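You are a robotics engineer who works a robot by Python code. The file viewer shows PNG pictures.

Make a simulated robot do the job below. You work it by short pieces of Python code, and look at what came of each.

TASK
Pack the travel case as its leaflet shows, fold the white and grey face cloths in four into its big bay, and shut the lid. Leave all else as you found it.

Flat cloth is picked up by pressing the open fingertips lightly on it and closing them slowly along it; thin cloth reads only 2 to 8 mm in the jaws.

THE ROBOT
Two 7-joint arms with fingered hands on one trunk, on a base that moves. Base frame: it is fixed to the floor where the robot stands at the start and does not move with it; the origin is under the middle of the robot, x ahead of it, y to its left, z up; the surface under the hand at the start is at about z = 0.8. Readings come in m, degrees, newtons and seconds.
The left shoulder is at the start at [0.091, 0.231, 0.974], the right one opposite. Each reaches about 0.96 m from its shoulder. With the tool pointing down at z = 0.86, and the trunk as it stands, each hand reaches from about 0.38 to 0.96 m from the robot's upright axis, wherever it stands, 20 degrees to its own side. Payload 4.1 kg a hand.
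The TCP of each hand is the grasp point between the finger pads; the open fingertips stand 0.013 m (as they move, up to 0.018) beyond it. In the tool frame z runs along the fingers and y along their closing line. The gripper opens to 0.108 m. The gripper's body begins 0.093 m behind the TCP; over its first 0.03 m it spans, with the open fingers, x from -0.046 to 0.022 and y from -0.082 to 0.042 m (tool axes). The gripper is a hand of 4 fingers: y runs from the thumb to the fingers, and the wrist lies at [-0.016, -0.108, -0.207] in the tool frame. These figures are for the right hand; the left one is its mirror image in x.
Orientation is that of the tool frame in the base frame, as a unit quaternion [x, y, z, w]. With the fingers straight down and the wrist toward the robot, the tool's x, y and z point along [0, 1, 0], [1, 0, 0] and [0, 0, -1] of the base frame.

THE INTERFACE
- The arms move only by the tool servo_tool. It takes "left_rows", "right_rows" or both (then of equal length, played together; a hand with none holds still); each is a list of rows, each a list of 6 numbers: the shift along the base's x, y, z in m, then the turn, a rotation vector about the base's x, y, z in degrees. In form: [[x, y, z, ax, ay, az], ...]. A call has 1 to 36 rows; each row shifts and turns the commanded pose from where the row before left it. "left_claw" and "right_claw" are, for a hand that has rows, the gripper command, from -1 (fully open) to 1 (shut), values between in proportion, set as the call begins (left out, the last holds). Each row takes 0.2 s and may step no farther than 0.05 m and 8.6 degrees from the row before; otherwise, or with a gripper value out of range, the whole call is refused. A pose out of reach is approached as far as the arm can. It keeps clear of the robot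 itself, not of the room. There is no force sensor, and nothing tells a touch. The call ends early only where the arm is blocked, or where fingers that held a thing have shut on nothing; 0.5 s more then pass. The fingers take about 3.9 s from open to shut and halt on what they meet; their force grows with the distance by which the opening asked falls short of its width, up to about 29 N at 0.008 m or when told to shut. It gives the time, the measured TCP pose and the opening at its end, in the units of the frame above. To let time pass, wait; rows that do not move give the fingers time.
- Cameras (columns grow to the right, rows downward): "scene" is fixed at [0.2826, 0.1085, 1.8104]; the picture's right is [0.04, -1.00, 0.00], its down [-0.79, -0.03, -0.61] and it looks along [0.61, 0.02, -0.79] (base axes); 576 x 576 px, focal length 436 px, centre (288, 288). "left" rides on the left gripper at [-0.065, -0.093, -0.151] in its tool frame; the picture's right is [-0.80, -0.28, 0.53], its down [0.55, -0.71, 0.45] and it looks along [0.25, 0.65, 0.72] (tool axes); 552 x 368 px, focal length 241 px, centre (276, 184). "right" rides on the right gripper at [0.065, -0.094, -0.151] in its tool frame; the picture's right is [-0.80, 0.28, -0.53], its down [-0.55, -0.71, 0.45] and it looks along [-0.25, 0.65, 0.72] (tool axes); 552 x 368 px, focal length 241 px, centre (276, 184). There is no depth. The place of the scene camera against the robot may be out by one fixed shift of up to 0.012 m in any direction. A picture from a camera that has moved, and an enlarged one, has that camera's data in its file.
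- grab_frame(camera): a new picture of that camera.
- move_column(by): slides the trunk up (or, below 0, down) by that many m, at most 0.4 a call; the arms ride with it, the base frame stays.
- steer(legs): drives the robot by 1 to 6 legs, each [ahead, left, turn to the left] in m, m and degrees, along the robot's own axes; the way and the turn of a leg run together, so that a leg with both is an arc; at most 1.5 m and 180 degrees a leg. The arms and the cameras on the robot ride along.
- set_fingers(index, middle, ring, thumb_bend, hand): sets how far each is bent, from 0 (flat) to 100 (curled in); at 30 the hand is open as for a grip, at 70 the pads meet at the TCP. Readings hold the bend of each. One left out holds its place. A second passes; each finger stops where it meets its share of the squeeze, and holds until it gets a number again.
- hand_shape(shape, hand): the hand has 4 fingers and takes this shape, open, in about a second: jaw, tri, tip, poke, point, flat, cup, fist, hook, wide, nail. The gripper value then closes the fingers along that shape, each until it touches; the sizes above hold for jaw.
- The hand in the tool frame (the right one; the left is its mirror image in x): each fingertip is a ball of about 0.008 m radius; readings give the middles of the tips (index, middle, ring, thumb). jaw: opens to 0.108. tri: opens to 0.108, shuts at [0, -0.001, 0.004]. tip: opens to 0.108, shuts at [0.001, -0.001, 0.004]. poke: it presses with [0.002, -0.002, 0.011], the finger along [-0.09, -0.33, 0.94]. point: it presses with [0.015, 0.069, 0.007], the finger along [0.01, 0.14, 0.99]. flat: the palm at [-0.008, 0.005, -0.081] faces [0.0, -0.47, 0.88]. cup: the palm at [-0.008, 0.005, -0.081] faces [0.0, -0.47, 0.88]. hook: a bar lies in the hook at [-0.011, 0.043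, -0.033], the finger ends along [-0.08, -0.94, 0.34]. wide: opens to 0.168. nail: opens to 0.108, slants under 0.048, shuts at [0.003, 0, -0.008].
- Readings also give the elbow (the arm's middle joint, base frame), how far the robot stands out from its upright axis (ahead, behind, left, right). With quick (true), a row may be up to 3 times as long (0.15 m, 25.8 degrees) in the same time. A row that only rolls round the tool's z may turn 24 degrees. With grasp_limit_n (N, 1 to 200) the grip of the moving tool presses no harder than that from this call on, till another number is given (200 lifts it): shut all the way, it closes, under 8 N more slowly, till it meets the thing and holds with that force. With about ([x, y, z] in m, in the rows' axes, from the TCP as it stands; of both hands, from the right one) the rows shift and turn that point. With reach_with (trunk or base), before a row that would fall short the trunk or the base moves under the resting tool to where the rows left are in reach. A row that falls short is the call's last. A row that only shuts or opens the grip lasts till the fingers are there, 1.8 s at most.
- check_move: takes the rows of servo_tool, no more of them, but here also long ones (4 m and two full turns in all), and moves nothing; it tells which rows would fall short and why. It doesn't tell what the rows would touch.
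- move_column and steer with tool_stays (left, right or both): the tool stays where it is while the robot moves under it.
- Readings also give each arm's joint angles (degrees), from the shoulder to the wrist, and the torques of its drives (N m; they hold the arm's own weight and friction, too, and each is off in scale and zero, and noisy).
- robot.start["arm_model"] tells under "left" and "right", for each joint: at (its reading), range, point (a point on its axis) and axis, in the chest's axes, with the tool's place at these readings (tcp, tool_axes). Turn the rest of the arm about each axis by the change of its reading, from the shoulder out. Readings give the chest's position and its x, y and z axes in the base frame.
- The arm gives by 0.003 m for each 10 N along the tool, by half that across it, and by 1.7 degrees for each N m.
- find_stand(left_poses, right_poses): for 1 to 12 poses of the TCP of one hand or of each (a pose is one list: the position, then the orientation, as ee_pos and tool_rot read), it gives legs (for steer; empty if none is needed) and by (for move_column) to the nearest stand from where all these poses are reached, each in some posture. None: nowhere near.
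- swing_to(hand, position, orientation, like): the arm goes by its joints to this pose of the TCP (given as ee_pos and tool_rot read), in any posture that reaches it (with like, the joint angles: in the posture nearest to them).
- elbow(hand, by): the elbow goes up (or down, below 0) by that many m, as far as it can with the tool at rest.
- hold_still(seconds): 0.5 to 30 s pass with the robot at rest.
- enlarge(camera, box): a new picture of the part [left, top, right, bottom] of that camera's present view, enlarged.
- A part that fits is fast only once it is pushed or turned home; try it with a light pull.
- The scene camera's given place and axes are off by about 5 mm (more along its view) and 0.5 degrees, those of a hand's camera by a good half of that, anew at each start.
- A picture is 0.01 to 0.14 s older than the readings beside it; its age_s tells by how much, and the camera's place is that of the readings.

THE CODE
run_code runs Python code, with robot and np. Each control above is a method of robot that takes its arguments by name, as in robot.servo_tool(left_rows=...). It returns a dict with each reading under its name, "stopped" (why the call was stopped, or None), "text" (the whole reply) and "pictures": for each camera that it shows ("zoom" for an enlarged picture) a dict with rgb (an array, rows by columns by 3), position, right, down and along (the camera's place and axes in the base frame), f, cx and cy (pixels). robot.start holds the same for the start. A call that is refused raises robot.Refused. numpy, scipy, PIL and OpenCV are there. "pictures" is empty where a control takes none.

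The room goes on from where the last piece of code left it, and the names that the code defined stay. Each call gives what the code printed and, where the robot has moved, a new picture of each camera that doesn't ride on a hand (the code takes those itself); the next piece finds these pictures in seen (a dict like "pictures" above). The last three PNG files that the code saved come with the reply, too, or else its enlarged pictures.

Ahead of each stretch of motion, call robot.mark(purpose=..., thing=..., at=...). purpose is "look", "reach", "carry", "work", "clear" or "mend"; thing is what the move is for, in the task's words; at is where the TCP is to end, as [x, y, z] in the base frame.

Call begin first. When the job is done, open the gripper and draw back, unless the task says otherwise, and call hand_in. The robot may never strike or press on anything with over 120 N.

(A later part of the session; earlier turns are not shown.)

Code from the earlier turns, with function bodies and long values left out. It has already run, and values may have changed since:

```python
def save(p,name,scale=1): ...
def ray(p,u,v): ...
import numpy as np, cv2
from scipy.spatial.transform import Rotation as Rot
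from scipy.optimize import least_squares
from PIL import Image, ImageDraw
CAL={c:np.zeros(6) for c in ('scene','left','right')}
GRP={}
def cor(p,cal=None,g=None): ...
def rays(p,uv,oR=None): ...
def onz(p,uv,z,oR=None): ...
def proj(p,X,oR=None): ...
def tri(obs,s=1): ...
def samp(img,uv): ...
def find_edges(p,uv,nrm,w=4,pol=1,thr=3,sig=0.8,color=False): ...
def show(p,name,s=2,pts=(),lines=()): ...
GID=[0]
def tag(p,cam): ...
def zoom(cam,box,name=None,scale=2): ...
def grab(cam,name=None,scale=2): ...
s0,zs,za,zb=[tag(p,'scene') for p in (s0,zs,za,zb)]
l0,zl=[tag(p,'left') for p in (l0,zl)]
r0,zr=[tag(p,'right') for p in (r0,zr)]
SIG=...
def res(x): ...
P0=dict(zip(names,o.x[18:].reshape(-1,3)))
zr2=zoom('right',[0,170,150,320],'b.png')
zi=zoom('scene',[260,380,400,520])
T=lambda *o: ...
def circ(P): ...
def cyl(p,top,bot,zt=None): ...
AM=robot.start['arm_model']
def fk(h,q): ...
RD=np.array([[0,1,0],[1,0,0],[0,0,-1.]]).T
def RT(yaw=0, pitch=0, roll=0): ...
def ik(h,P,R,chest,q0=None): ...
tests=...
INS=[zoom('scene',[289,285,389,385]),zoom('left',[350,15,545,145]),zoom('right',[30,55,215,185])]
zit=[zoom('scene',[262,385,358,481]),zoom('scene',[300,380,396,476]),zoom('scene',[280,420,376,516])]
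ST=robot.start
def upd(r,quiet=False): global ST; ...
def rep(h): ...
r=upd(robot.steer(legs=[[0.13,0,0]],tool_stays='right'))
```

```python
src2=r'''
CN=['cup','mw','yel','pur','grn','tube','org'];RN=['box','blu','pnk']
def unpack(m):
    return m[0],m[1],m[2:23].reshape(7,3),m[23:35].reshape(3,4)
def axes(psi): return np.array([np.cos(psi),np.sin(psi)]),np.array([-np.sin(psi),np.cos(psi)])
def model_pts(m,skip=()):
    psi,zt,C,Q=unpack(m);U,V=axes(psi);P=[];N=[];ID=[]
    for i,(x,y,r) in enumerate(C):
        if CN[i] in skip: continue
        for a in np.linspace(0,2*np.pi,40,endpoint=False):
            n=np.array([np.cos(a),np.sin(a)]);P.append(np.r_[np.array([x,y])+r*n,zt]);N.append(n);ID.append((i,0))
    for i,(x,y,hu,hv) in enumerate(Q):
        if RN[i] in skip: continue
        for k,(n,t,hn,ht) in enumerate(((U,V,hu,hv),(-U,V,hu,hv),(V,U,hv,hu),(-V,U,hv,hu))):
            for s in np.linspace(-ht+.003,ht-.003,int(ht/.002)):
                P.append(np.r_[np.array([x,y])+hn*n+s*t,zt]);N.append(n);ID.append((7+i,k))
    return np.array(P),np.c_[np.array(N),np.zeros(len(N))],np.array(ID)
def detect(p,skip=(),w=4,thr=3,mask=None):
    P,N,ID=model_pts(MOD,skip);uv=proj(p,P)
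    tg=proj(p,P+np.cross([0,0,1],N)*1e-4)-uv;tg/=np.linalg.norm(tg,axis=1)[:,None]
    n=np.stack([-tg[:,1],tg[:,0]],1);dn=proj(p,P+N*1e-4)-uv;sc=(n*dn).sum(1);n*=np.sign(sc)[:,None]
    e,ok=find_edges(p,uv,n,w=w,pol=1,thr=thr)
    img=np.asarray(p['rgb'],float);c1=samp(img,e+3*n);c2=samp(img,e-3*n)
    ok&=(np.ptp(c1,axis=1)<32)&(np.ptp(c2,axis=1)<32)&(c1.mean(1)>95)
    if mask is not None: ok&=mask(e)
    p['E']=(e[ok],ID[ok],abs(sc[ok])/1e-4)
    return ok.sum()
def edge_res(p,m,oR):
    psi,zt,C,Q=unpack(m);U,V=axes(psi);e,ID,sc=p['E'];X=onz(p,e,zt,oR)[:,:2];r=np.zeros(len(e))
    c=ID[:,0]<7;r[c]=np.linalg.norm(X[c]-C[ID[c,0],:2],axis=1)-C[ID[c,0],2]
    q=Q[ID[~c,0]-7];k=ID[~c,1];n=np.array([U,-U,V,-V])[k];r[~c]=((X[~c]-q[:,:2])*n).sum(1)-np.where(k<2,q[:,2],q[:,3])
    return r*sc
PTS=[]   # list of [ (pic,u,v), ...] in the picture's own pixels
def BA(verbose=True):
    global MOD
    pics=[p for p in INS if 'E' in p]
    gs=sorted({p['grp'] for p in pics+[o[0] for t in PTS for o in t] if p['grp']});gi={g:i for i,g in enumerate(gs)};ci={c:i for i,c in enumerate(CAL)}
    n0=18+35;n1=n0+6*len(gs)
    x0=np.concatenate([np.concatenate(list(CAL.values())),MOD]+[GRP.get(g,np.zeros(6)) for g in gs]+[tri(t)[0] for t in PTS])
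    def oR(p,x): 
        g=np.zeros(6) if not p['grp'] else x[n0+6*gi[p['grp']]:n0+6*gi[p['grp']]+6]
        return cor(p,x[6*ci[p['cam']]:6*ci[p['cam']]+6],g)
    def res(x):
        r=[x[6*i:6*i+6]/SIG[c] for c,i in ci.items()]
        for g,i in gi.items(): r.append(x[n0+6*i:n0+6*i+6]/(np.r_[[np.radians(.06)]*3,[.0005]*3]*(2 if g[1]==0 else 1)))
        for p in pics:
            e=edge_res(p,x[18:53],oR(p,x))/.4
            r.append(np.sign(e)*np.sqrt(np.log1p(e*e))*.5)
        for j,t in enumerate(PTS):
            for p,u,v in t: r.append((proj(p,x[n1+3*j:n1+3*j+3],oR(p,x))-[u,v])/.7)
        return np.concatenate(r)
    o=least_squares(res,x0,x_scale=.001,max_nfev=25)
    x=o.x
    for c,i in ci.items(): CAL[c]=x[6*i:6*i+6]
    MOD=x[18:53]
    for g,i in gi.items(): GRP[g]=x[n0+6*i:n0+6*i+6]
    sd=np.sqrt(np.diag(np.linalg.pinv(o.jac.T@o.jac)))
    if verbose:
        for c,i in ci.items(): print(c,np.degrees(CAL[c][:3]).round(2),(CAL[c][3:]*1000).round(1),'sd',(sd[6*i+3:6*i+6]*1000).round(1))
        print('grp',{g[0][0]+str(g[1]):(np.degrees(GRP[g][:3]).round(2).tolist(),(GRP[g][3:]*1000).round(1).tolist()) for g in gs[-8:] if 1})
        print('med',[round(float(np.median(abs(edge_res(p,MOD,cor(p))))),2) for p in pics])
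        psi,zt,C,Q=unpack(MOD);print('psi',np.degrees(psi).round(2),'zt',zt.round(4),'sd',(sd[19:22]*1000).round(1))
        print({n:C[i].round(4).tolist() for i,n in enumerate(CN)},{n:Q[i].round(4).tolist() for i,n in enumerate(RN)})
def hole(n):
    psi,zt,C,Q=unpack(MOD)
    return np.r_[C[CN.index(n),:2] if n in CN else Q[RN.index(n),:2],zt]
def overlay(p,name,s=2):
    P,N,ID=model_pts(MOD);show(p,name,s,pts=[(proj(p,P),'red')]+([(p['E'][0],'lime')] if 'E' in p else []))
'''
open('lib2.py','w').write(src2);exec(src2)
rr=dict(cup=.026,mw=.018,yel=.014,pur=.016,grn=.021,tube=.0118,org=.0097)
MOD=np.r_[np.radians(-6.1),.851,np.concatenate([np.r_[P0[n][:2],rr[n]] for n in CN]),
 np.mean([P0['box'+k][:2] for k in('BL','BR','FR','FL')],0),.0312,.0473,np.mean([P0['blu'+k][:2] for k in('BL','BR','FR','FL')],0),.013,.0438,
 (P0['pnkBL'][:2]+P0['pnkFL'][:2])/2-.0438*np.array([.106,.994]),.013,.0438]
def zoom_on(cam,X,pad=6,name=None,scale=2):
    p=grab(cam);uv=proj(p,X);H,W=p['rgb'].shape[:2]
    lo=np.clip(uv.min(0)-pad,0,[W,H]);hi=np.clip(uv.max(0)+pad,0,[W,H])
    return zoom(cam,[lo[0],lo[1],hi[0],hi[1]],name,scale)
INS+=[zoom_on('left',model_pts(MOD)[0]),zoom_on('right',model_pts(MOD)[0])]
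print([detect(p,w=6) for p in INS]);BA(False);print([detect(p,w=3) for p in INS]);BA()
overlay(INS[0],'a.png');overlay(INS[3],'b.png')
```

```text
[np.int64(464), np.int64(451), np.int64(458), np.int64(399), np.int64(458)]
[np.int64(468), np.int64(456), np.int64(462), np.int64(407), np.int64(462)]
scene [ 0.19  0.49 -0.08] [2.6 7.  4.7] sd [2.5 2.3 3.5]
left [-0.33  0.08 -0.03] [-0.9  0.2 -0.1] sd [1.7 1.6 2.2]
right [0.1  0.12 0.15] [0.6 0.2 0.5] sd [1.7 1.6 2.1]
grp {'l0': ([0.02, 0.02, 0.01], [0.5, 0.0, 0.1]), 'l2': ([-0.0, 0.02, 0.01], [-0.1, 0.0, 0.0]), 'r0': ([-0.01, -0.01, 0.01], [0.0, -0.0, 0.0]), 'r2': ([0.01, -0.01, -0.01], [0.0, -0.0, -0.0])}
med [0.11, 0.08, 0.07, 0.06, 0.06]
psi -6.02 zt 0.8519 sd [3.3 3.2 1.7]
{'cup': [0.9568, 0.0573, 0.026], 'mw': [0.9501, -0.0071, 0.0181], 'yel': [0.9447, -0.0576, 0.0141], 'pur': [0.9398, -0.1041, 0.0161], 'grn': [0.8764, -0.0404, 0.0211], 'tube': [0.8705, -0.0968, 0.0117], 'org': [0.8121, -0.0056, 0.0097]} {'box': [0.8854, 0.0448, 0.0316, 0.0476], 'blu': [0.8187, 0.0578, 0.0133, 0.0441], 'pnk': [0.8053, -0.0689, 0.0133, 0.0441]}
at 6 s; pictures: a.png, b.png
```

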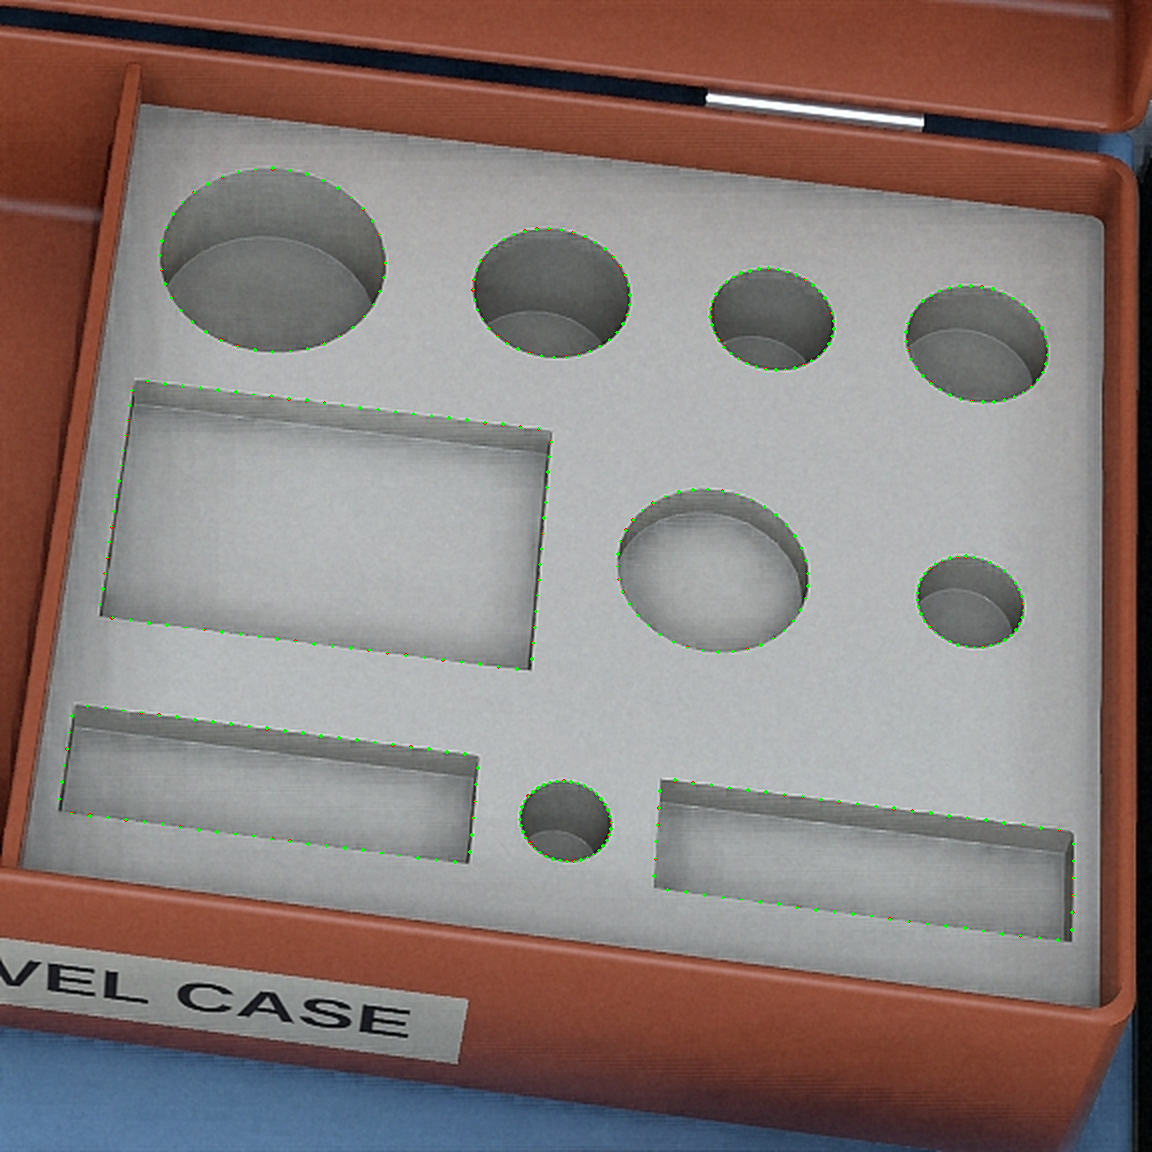

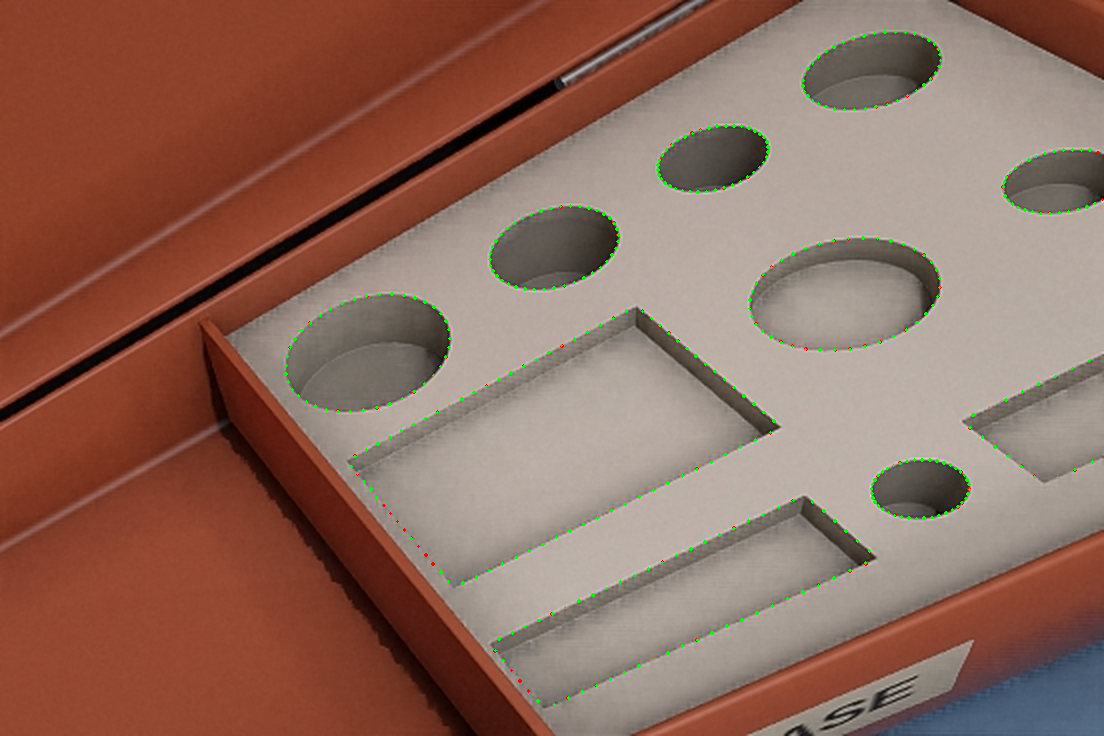

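```python
src3=r'''
from scipy.spatial.transform import Slerp
def pose(h): return np.array(ST[h+'_ee_pos']),Rot.from_quat(ST[h+'_tool_rot']).as_matrix()
def tips(h):
    P,R=pose(h);return P+np.array(ST[h+'_fingertips'])@R.T
CMD={}
def dense(P0,R0,wps,blend):
    Ps=[P0];Rs=[R0]
    for w in wps:
        Ps.append(np.array(w[0],float));Rs.append(Rs[-1] if len(w)<2 or w[1] is None else w[1])
    Ps=np.array(Ps);n=len(Ps);sl=Slerp(np.arange(n),Rot.from_matrix(Rs))
    L=np.maximum(np.linalg.norm(np.diff(Ps,axis=0),axis=1),1e-6)
    t=np.linspace(0,n-1,200*(n-1)+1);X=np.stack([np.interp(t,np.arange(n),Ps[:,k]) for k in range(3)],1)
    for i in range(1,n-1):
        b=min(blend,L[i-1]*.5,L[i]*.5);a0,a1=b/L[i-1],b/L[i]
        if b<1e-4: continue
        A=Ps[i]+(Ps[i-1]-Ps[i])*a0;B=Ps[i]+(Ps[i+1]-Ps[i])*a1
        m=(t>=i-a0)&(t<=i+a1);s=np.where(t[m]<i,.5*(t[m]-i+a0)/a0,.5+.5*(t[m]-i)/a1)[:,None]
        X[m]=(1-s)**2*A+2*s*(1-s)*Ps[i]+s*s*B
    return t,X,sl
def plan(specs,v=.04,w=7.,blend=.04,n=None,rel=False):
    D={};N=0
    for h,wps in specs.items():
        P0,R0=CMD[h] if h in CMD and not rel else pose(h)
        t,X,sl=dense(P0,R0,wps,blend);Rr=sl(t)
        ds=np.maximum(np.linalg.norm(np.diff(X,axis=0),axis=1)/v,np.degrees((Rr[1:]*Rr[:-1].inv()).magnitude())/w)+1e-9
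        S=np.r_[0,np.cumsum(ds)];D[h]=(t,X,sl,S);N=max(N,S[-1])
    n=n or int(np.ceil(N+(1.5 if N>2 else .5)))
    sp=np.minimum(1,np.minimum(np.arange(n)+.7,n-np.arange(n)-.4)/2.);f=np.r_[0,np.cumsum(sp)]/sp.sum()
    out={};end={}
    for h,(t,X,sl,S) in D.items():
        tt=np.clip(np.interp(f*S[-1],S,t),0,t[-1]);Y=np.stack([np.interp(tt,t,X[:,k]) for k in range(3)],1);Rr=sl(tt)
        out[h]=np.c_[np.diff(Y,axis=0),np.degrees((Rr[1:]*Rr[:-1].inv()).as_rotvec())];end[h]=(Y[-1],Rr[-1].as_matrix())
    return out,end
def clawv(w): return float(np.clip(1-2*w/.108,-1,1))
def move(specs,op=None,lim=None,check=True,dry=False,extra=0,**k):
    rows,end=plan(specs,**k);op=op or {}
    rows={h:np.r_[r,np.zeros((extra,6))] for h,r in rows.items()}
    n=len(next(iter(rows.values())))
    if check or dry:
        if n<=36:
            c=robot.check_move(**{h+'_rows':r.tolist() for h,r in rows.items()})['text']
            if dry: print(n,c);return
            if 'every row is in reach' not in c: print('NOT MOVED:',c);raise RuntimeError('reach')
    for i in range(0,n,36):
        a={h+'_rows':r[i:i+36].tolist() for h,r in rows.items()}
        for h,w in op.items(): a[h+'_claw']=clawv(w)
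        if lim: a['grasp_limit_n']=lim
        r=upd(robot.servo_tool(**a))
        if r['stopped']: break
    for h in rows:
        e=np.array(ST[h+'_ee_pos'])-end[h][0]
        if r['stopped']: CMD.pop(h,None)
        else: CMD[h]=end[h]
        rep(h);print('   err mm',(e*1000).round(1))
    if r['stopped']: raise RuntimeError(r['text'][:400])
    return r
def go(h,wps,op=None,**k): return move({h:wps},op=None if op is None else {h:op},**k)
def grip(hs,w,lim=None,n=1):
    hs=[hs] if isinstance(hs,str) else hs;a={}
    for h in hs: a[h+'_rows']=[[0]*6]*n;a[h+'_claw']=clawv(w)
    if lim: a['grasp_limit_n']=lim
    upd(robot.servo_tool(**a))
    for h in hs: rep(h);print('   tips',ST[h+'_fingertips'])
def ball(p,c,r=.008):
    o=cor(p)[0];d=c-o;d/=np.linalg.norm(d);a=np.cross(d,[1,0,.1]);a/=np.linalg.norm(a);b=np.cross(d,a);t=np.linspace(0,2*np.pi,40)[:,None]
    return proj(p,c+r*(a*np.cos(t)+b*np.sin(t)))
def ring(c,r,n=60):
    t=np.linspace(0,2*np.pi,n);return np.array(c)+r*np.c_[np.cos(t),np.sin(t),0*t]
def mark(p,t,at): robot.mark(purpose=p,thing=t,at=[round(float(a),4) for a in at])
'''
open('lib3.py','w').write(src3);exec(src3)
psi,zt,C,Q=unpack(MOD);U,V=axes(psi);p=INS[0];DEP={}
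for n,uv in dict(cup=(270,236),mw=(540,311),yel=(760,336),pur=(962,329),grn=(706,511),tube=(962,589),org=(560,830)).items():
    c=C[CN.index(n)];zz=np.linspace(zt,zt-.05,501);X=np.array([onz(p,np.array(uv)/2,z) for z in zz]);d=np.linalg.norm(X[:,:2]-c[:2],axis=1)-c[2]
    i=np.where((d[:-1]<0)&(d[1:]>=0))[0][0];DEP[n]=zt-zz[i]
for n,uv in dict(box=(300,423),blu=(270,750),pnk=(860,828)).items():
    q=Q[RN.index(n)];X=np.array([onz(p,np.array(uv)/2,z) for z in zz]);d=(X[:,:2]-q[:2])@U-q[2];DEP[n]=zt-zz[np.argmax(d>0)]
print({k:round(v,4) for k,v in DEP.items()})
X=onz(p,np.array([(141,104),(1103,216),(20,870),(1100,1006)])/2,zt);print('insert corners uv',X[:,:2]@U,X[:,:2]@V,'holes u',C[:,:2]@U,'v',C[:,:2]@V,Q[:,:2]@U,Q[:,:2]@V)
mw,e=tri([(zi,916,423),(zr2,225,337)],2);print(mw,e)
mark('reach','mouthwash bottle',[mw[0],mw[1],.866])
upd(robot.hand_shape(shape='tri',hand='right'));print(ST['right_fingertips'],ST['right_bend'])
go('right',[([mw[0],mw[1]-.02,.98],RT(5)),([mw[0],mw[1],.915],RT(5))],op=.042)
print(ST['right_fingertips'])
r1=grab('right','a.png')
```

```text
{'cup': np.float64(0.0269), 'mw': np.float64(0.0333), 'yel': np.float64(0.0271), 'pur': np.float64(0.0173), 'grn': np.float64(0.0087), 'tube': np.float64(0.0132), 'org': np.float64(0.0211), 'box': np.float64(0.0092), 'blu': np.float64(0.0088), 'pnk': np.float64(0.0099)}
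insert corners uv [0.9859 0.9862 0.7797 0.7808] [ 0.193  -0.0334  0.1935 -0.034 ] holes u [0.9455 0.9456 0.9456 0.9455 0.8758 0.8759 0.8082] v [ 0.1572  0.0926  0.0418 -0.005   0.0517 -0.005   0.0796] [0.8758 0.8081 0.8081] [0.1373 0.1433 0.0159]
[ 0.6215 -0.0691  0.8689] [0.1, 0.1]
[[0.0101, 0.0613, 0.0045], [-0.0096, 0.062, 0.0036], [-0.0278, -0.0083, -0.0555], [-0.0067, -0.061, 0.0023]] [30.0, 30.0, 93.0, 31.0]
right t 9.9 [ 0.62   -0.0693  0.9158] rv [-0.2 -0.2  4.9] w 0.0432 tri bend [55.0, 55.0, 95.0, 54.0] q [78.0, 49.5, -59.5, 127.7, -122.1, 95.6, -96.1] el [0.55, -0.425, 1.115]
   err mm [-1.5 -0.2  0.8]
[[0.0089, 0.0284, 0.0038], [-0.0099, 0.0284, 0.0037], [-0.0266, -0.0072, -0.0599], [-0.0015, -0.0289, 0.0024]]
at 10 s; pictures: scene, a.png
```

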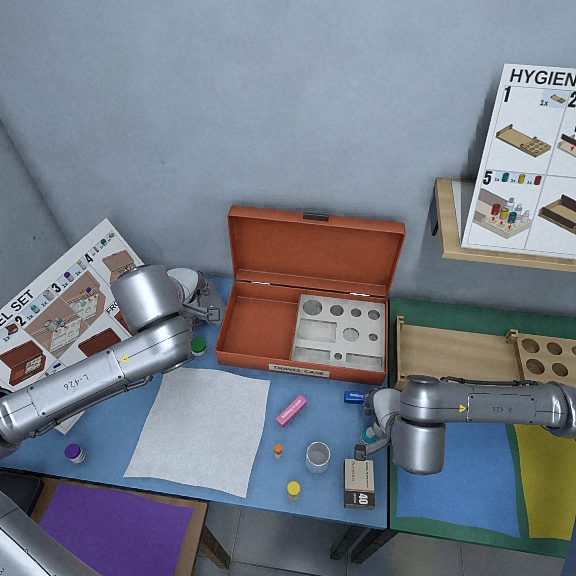

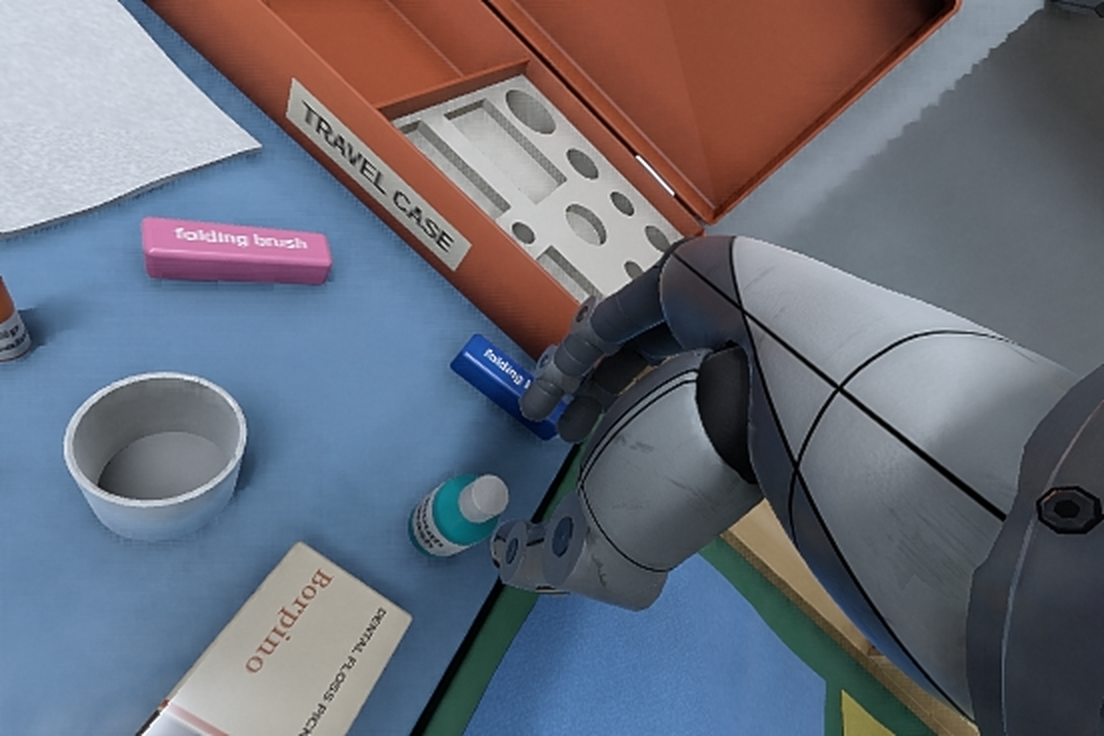

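```python
p=zoom('right',[185,20,355,160]);
def nomask(poly):
    import matplotlib.path as mp
    return lambda e:~mp.Path(poly).contains_points(e)
INS.append(p);print(detect(p,skip=('pur','tube','pnk'),w=7));BA(False);print(detect(p,skip=('pur','tube','pnk'),w=3));BA()
rz=zoom('right',[195,180,335,310])
show(rz,'a.png',2,lines=[(ball(rz,c),'yellow') for c in tips('right')[[0,1,3]]]+[(proj(rz,ring(tri([(zi,916,423),(zr2,225,337)],2)[0],.0088)),'red')])
sz=zoom('scene',[335,380,431,476])
show(sz,'b.png',2,lines=[(ball(sz,c),'yellow') for c in tips('right')[[0,1,3]]])
rz2=zoom('right',[20,170,230,330],'c.png')
```

```text
308
308
scene [ 0.22  0.49 -0.1 ] [2.4 7.2 3.5] sd [2.3 2.2 2.5]
left [-0.32  0.06 -0.05] [-1.1  0.4  0.3] sd [1.5 1.5 2.1]
right [0.11 0.14 0.14] [1.  0.2 0.7] sd [1.5 1.5 2.1]
grp {'l0': ([0.02, 0.03, 0.01], [0.3, 0.1, 0.0]), 'l2': ([-0.0, 0.02, 0.01], [-0.1, 0.1, 0.0]), 'r0': ([-0.01, -0.0, 0.01], [-0.0, -0.1, -0.1]), 'r2': ([-0.0, -0.0, -0.01], [-0.1, -0.1, -0.1]), 'r4': ([0.01, -0.02, -0.01], [0.1, 0.1, 0.1])}
med [0.11, 0.08, 0.07, 0.06, 0.06, 0.09]
psi -5.99 zt 0.8505 sd [2.2 2.2 1.7]
{'cup': [0.9581, 0.0573, 0.0261], 'mw': [0.9514, -0.0072, 0.0181], 'yel': [0.9461, -0.0578, 0.0141], 'pur': [0.9412, -0.1044, 0.0162], 'grn': [0.8776, -0.0406, 0.0212], 'tube': [0.8717, -0.0972, 0.0117], 'org': [0.8131, -0.0057, 0.0097]} {'box': [0.8865, 0.0448, 0.0317, 0.0477], 'blu': [0.8196, 0.0578, 0.0133, 0.0442], 'pnk': [0.8063, -0.0692, 0.0133, 0.0442]}
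at 10 s; pictures: a.png, b.png, c.png
```

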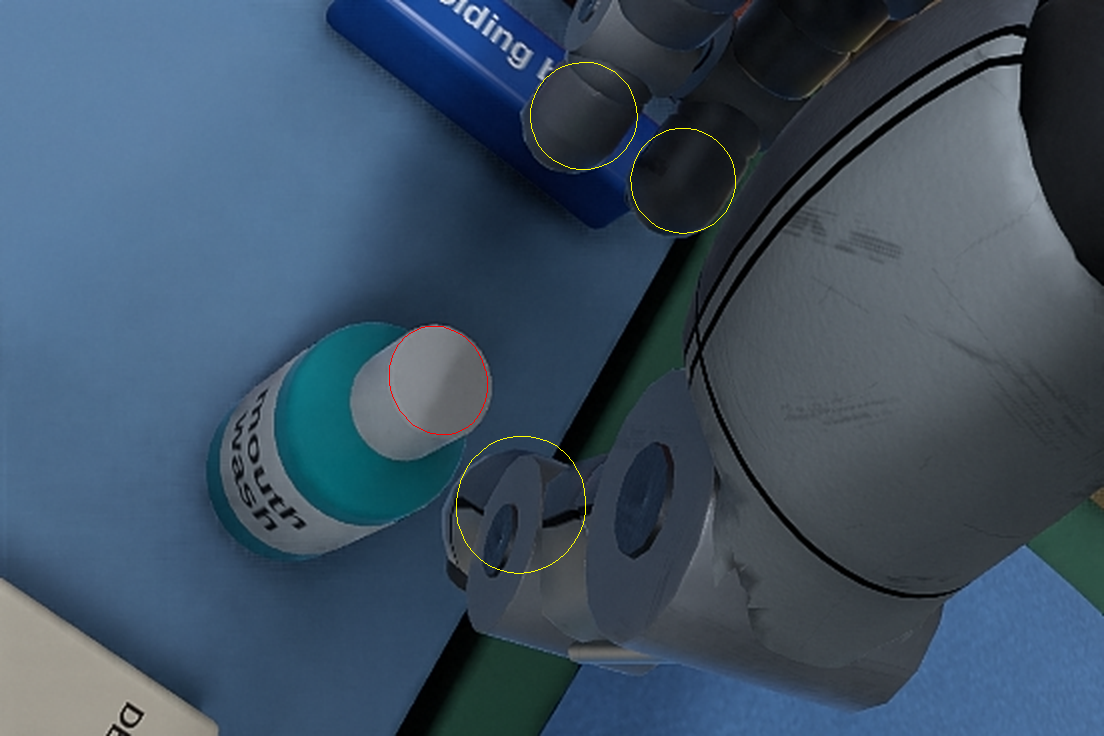

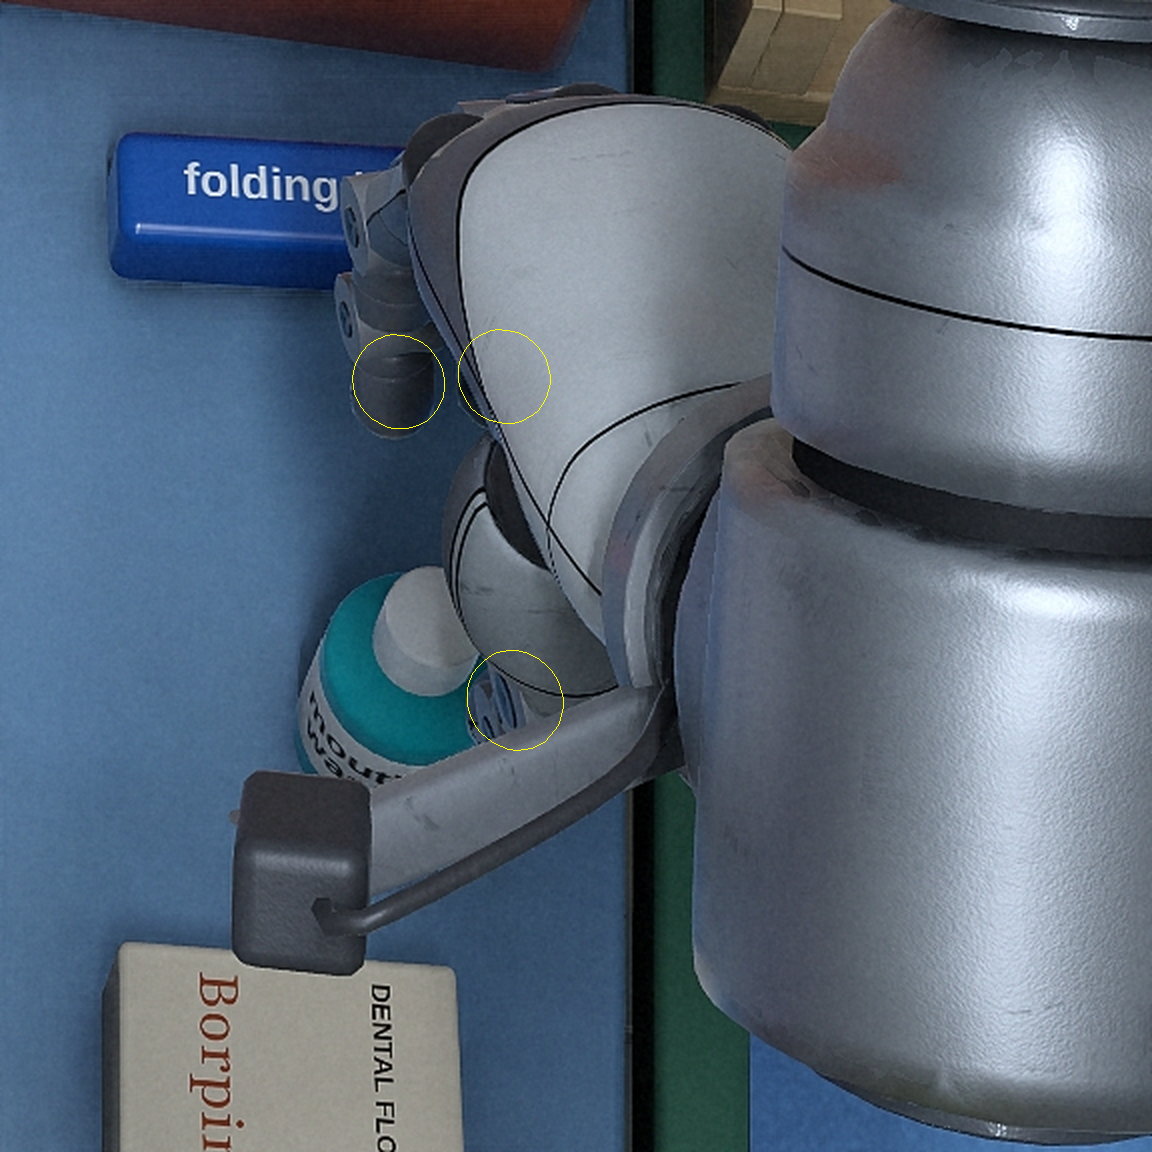

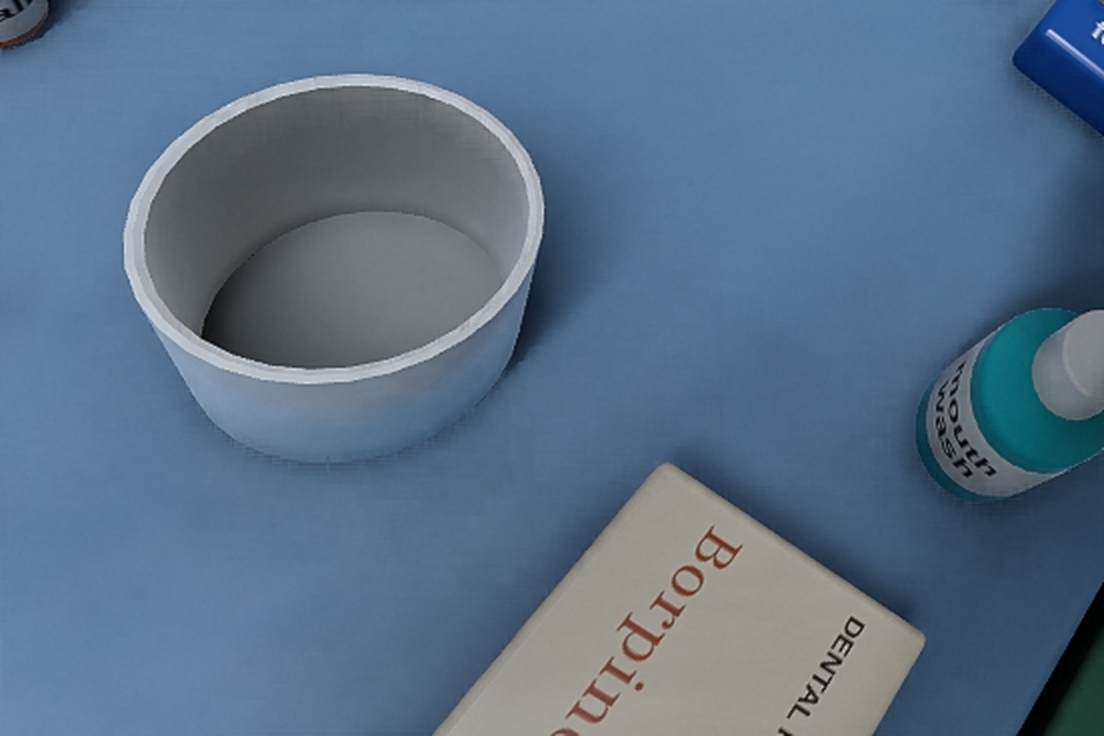

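```python
src4=r'''
# object: dict(kind, d=dims, P=bottom centre, R=axes)
def geo(ob,o):
    P,R,d=ob['P'],ob['R'],ob['d'];c=R.T@(o-P);X=[];Tg=[]
    if ob['kind']=='lathe':
        rings,sides=ob['f'](d);a0=np.arctan2(c[1],c[0]);D=np.hypot(c[0],c[1])
        for r,h,m in rings:
            w=np.arccos(min(r/D,.9))*.93
            a=a0+(np.linspace(-np.pi,np.pi,48,endpoint=False) if m=='full' else np.linspace(-w,w,28) if m=='front' else np.pi+np.linspace(-1.3,1.3,24))
            X.append(np.c_[r*np.cos(a),r*np.sin(a),h+0*a]);Tg.append(np.c_[-np.sin(a),np.cos(a),0*a])
        for r,h0,h1 in sides:
            w=np.arccos(min(r/D,.9));h=np.linspace(h0,h1,14)
            for a in (a0-w,a0+w): X.append(np.c_[r*np.cos(a)+0*h,r*np.sin(a)+0*h,h]);Tg.append(np.tile([0,0,1.],(14,1)))
    else:
        hx,hy,H=d[:3];b=ob.get('b',.001);cc=ob.get('cvis',{}).get(tuple(np.round(o,3)))
        if cc is None: cc=c.copy();ob.setdefault('cvis',{})[tuple(np.round(o,3))]=cc
        hs=np.array([hx,hy,H/2]);c0=np.array([0,0,H/2]);cc=cc-c0
        for k in range(3):
            i,j=(k+1)%3,(k+2)%3
            for si in(-1,1):
                for sj in(-1,1):
                    vi,vj=cc[i]*si>hs[i],cc[j]*sj>hs[j]
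                    if vi==vj: continue
                    s=np.linspace(-1,1,24 if k<2 else 8)*(hs[k]-b-.001);Y=np.zeros((len(s),3));Y[:,k]=s
                    v=np.array([cc[i]-si*hs[i],cc[j]-sj*hs[j]]);n=np.array([-v[1],v[0]]);n/=np.linalg.norm(n)
                    if n[0]*si+n[1]*sj<0:n=-n
                    Y[:,i]=si*(hs[i]-b)+b*n[0];Y[:,j]=sj*(hs[j]-b)+b*n[1];X.append(Y+c0);Tg.append(np.tile(np.eye(3)[k],(len(s),1)))
    return np.concatenate(X)@R.T+P,np.concatenate(Tg)@R.T
def vary(ob,x,free):
    o=dict(ob);o['d']=np.array(ob['d'],float);v=dict(zip(free,x))
    o['P']=ob['P']+np.array([v.get(k,0) for k in 'xyz'])
    o['R']=Rot.from_rotvec(np.array([v.get(k,0) for k in('rx','ry','rz')])*20).as_matrix()@ob['R']
    for k in v:
        if isinstance(k,int): o['d'][k]+=v[k]
    return o
def fit(ob,pics,free,ws=(6,4,2.5,2),prior=None,thr=2.,masks=None,pr=True):
    ob=dict(ob);ob['cvis']={};x=np.zeros(len(free));sg=np.array([(prior or {}).get(k,.005) for k in free]);oR=[cor(p) for p in pics]
    for w in ws:
        o=vary(ob,x,free);D=[]
        for i,p in enumerate(pics):
            X,Tg=geo(o,oR[i][0]);uv=proj(p,X,oR[i]);t=proj(p,X+1e-4*Tg,oR[i])-uv;t/=np.linalg.norm(t,axis=1)[:,None];n=np.c_[-t[:,1],t[:,0]]
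            e,ok=find_edges(p,uv,n,w=w,thr=thr,color=True)
            if masks and masks[i] is not None: ok&=masks[i](uv)
            D.append((e,n,ok))
        def res(x):
            o=vary(ob,x,free);r=[x/sg]
            for i,p in enumerate(pics):
                e,n,ok=D[i];q=((proj(p,geo(o,oR[i][0])[0],oR[i])-e)*n).sum(1)[ok]/(.25*w);r.append(np.sign(q)*np.sqrt(np.log1p(q*q))*.7)
            return np.concatenate(r)
        s=least_squares(res,x,x_scale=.001,diff_step=None);x=s.x
    o=vary(ob,x,free)
    if pr: print('fit P',o['P'].round(4),'rot',np.degrees(Rot.from_matrix(o['R']).as_rotvec()).round(1),'d',o['d'].round(4),'moved',dict(zip(free,(x*1000).round(1).tolist())),'n',[int(d[2].sum()) for d in D])
    return o
def sheet(pics,obs,name,extra=None,H=560):
    ims=[]
    for p in pics:
        uv=np.concatenate([proj(p,geo(o,cor(p)[0])[0]) for o in obs]);h,w=p['rgb'].shape[:2]
        ex=[(proj(p,X),c) for X,c in (extra or [])]
        al=np.concatenate([uv]+[e[0] for e in ex])
        lo=np.clip(al.min(0)-20,0,[w-10,h-10]).astype(int);hi=np.clip(al.max(0)+20,lo+10,[w,h]).astype(int)
        q=dict(p);q['rgb']=p['rgb'][lo[1]:hi[1],lo[0]:hi[0]];s=min(H/(hi[1]-lo[1]),1400/len(pics)/(hi[0]-lo[0]))
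        show(q,'/tmp/t.png',s,pts=[(uv-lo,'red')]+[(e-lo,c) for e,c in ex]);ims.append(Image.open('/tmp/t.png').copy())
    im=Image.new('RGB',(sum(i.width for i in ims),max(i.height for i in ims)));x=0
    for i in ims: im.paste(i,(x,0));x+=i.width
    im.save(name)
'''
open('lib4.py','w').write(src4);exec(src4)
ZT=0.8
OB={}
OB['mw']=dict(kind='lathe',P=np.array([.6222,-.0694,.8]),R=np.eye(3),d=[.0168,.0088,.0675,.037,.008,.052],
  f=lambda d:([(d[1],d[2]-.0003,'back'),(d[0],d[3],'front'),(d[0],d[4],'front'),(d[0],.0005,'front'),(d[1],d[5],'front')],[(d[0],.003,d[3]),(d[1],.056,.066)]))
OB['cup']=dict(kind='lathe',P=np.array([.5735,.045,.8]),R=np.eye(3),d=[.025,.058,.0227],
  f=lambda d:([(d[0],d[1],'back'),(d[2],d[1],'full'),(d[0],.0005,'front')],[(d[0],.003,.055)]))
OB['mw']=fit(OB['mw'],[zit[1],rz,zr2],['x','y','z',0,1,2,3,4,5],ws=(9,6,4,2.5,2))
OB['cup']=fit(OB['cup'],[zit[2],rz2],['x','y','z',0,1,2],ws=(6,4,2.5,2))
sheet([zit[1],rz,zr2],[OB['mw']],'a.png');sheet([zit[2],rz2],[OB['cup']],'b.png')
```

```text
fit P [ 0.6217 -0.0696  0.8107] rot [0. 0. 0.] d [0.0172 0.0092 0.0576 0.0285 0.0006 0.0422] moved {'x': -0.5, 'y': -0.2, 'z': 10.7, 0: 0.4, 1: 0.4, 2: -9.9, 3: -8.5, 4: -7.4, 5: -9.8} n [186, 180, 182]
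fit P [0.5723 0.045  0.8037] rot [0. 0. 0.] d [0.0249 0.0573 0.0228] moved {'x': -1.2, 'y': 0.0, 'z': 3.7, 0: -0.1, 1: -0.7, 2: 0.1} n [127, 127]
at 10 s; pictures: a.png, t.png, b.png
```

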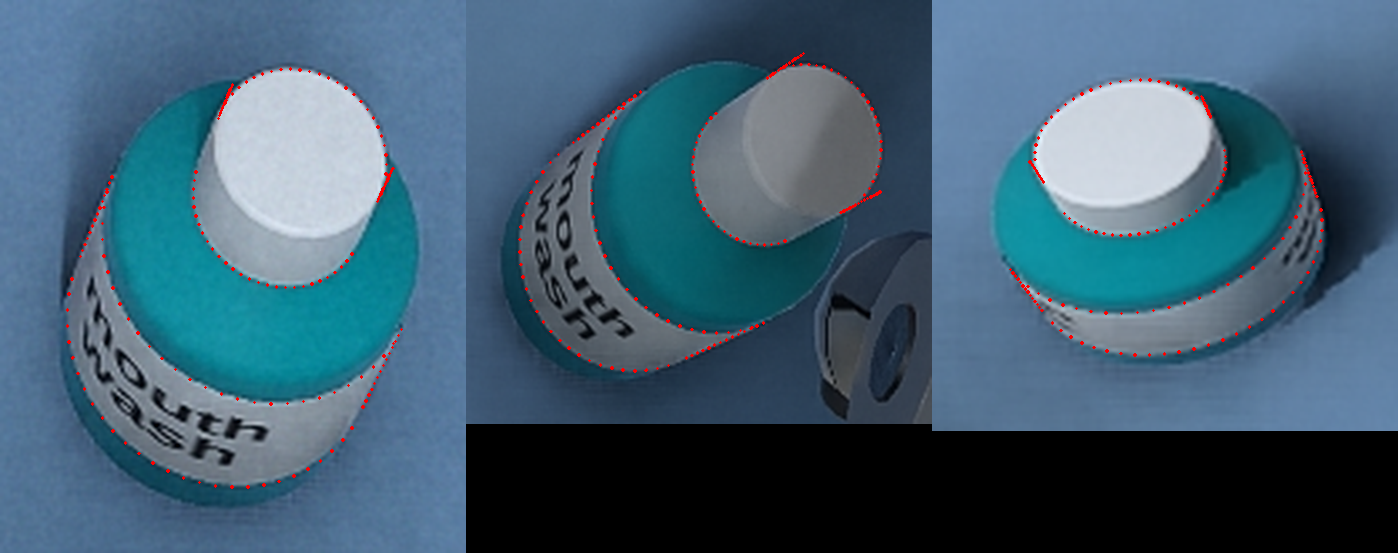

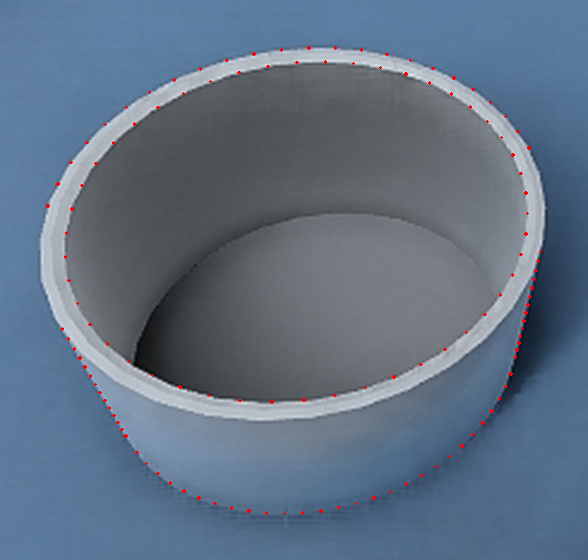

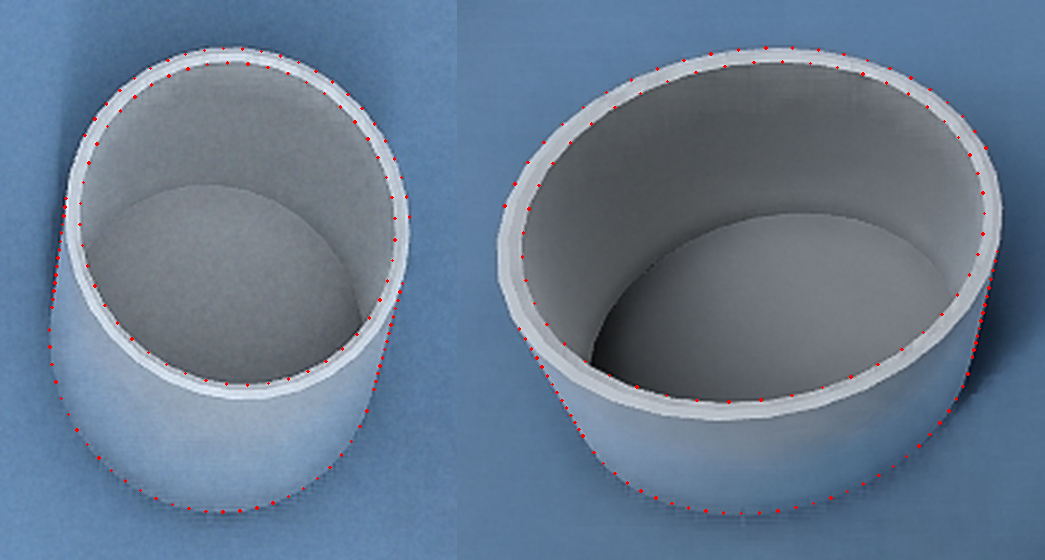

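```python
ZT=.801
OB['mw']=dict(kind='lathe',P=np.array([.6217,-.0696,ZT]),R=np.eye(3),d=np.array([.0172,.0092,.0673,.0382,.0103,.0519]),
  f=lambda d:([(d[1],d[2]-.0003,'back'),(d[0],d[3],'front'),(d[0],d[4],'front'),(d[1],d[5],'front')],[(d[0],.011,d[3])]))
OB['cup']['P'][2]=ZT;OB['cup']['d'][1]=.060
OB['cup']['f']=lambda d:([(d[0],d[1],'back'),(d[2],d[1],'full'),(d[0],.0032,'front')],[(d[0],.005,.055)])
_plan=plan
def plan(specs,**k):
    k.setdefault('rel',True);return _plan(specs,**k)
def obpts(ob,cam): 
    p=grab(cam);return geo(ob,cor(p)[0])[0]
def look(ob,cam,more=None,pad=14):
    X=obpts(ob,cam)
    if more is not None: X=np.r_[X,more]
    return zoom_on(cam,X,pad)
HOLD={}
def attach(h,ob):
    P,R=pose(h);HOLD[h]=(ob,R.T@(ob['P']-P),R.T@ob['R'])
def held(h):
    ob,t,Rr=HOLD[h];P,R=pose(h);o=dict(ob);o['P']=P+R@t;o['R']=R@Rr;o['cvis']={};return o
def tcp_for(h,Pb,R):
    return np.array(Pb)-R@HOLD[h][1]
R=RT(5);c=OB['mw']['P']
go('right',[(np.r_[c[:2],.865]-R@[-.0003,.0014,0],R)],v=.025)
grip('right',0,lim=12)
pa=look(OB['mw'],'right');pb=look(OB['mw'],'scene')
o=fit(OB['mw'],[pa,pb],['x','y','z','rx','ry'],prior={'z':.0005});sheet([pa,pb],[o],'a.png')
```

```text
right t 11.2 [ 0.6206 -0.069   0.8651] rv [0.2 0.2 4.9] w 0.0432 tri bend [55.0, 55.0, 95.0, 54.0] q [73.5, 48.3, -63.5, 127.8, -128.7, 92.8, -94.9] el [0.547, -0.427, 1.083]
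   err mm [0.3 0.4 0.1]
right t 13.5 [ 0.6204 -0.0694  0.8653] rv [0.2 0.2 4.9] w 0.0109 tri bend [69.0, 66.0, 98.0, 64.0] q [73.5, 48.4, -63.5, 127.8, -128.7, 92.8, -94.9] el [0.547, -0.427, 1.083]
   tips [[0.0085, 0.0077, 0.0044], [-0.0088, 0.0133, 0.0041], [-0.027, -0.0083, -0.0646], [-0.0006, -0.0157, 0.0034]]
fit P [ 0.6231 -0.0691  0.801 ] rot [-0.  -1.3  0. ] d [0.0172 0.0092 0.0673 0.0382 0.0103 0.0519] moved {'x': 1.4, 'y': 0.5, 'z': -0.0, 'rx': -0.0, 'ry': -1.2} n [24, 47]
at 13 s; pictures: scene, t.png, a.png
```

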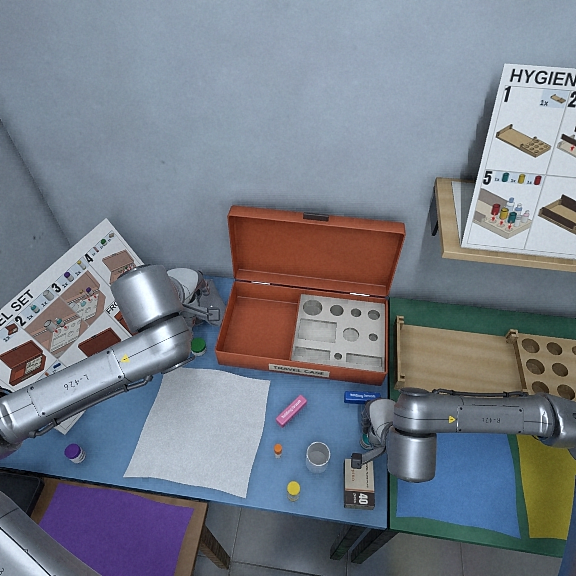

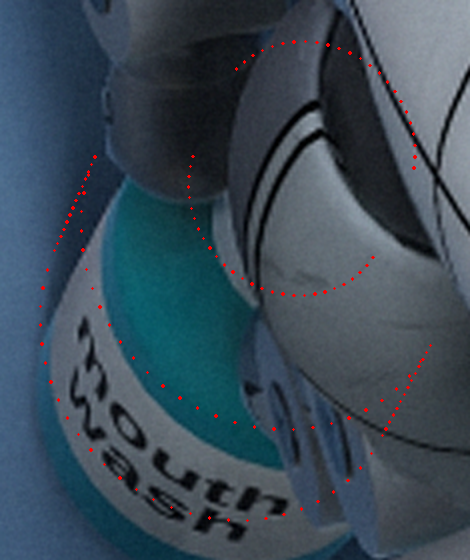

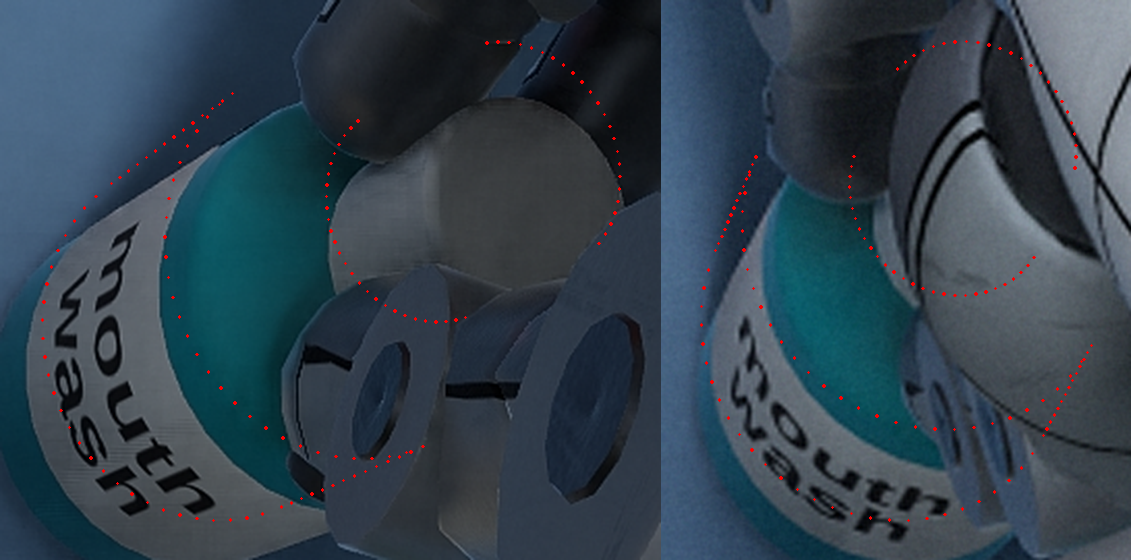

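```python
def tipcentre(h):
    t=np.array(ST[h+'_fingertips'])[[0,1,3]];c,r=circ(t);P,R=pose(h);return P+R@np.r_[c,0],r
c,r_=tipcentre('right');print(c,r_)
o=dict(OB['mw']);o['P']=np.r_[c[:2],ZT]
pa=look(o,'right',pad=20);pb=look(o,'scene')
o=fit(o,[pa,pb],['x','y','z','rx','ry'],prior={'z':.0005},ws=(10,7,4,2.5,2),thr=1.2);sheet([pa,pb],[o],'a.png')
import os
exec(open('lib4.py').read().replace("'/tmp/t.png'","'/tmp/t.bmp'"))
```

```text
[ 0.6198 -0.0733  0.8653] 0.015093747636476765
fit P [ 0.6211 -0.0727  0.8012] rot [-0.9 -1.   0. ] d [0.0172 0.0092 0.0673 0.0382 0.0103 0.0519] moved {'x': 1.3, 'y': 0.7, 'z': 0.2, 'rx': -0.8, 'ry': -0.9} n [39, 66]
at 13 s; pictures: t.png, a.png
```

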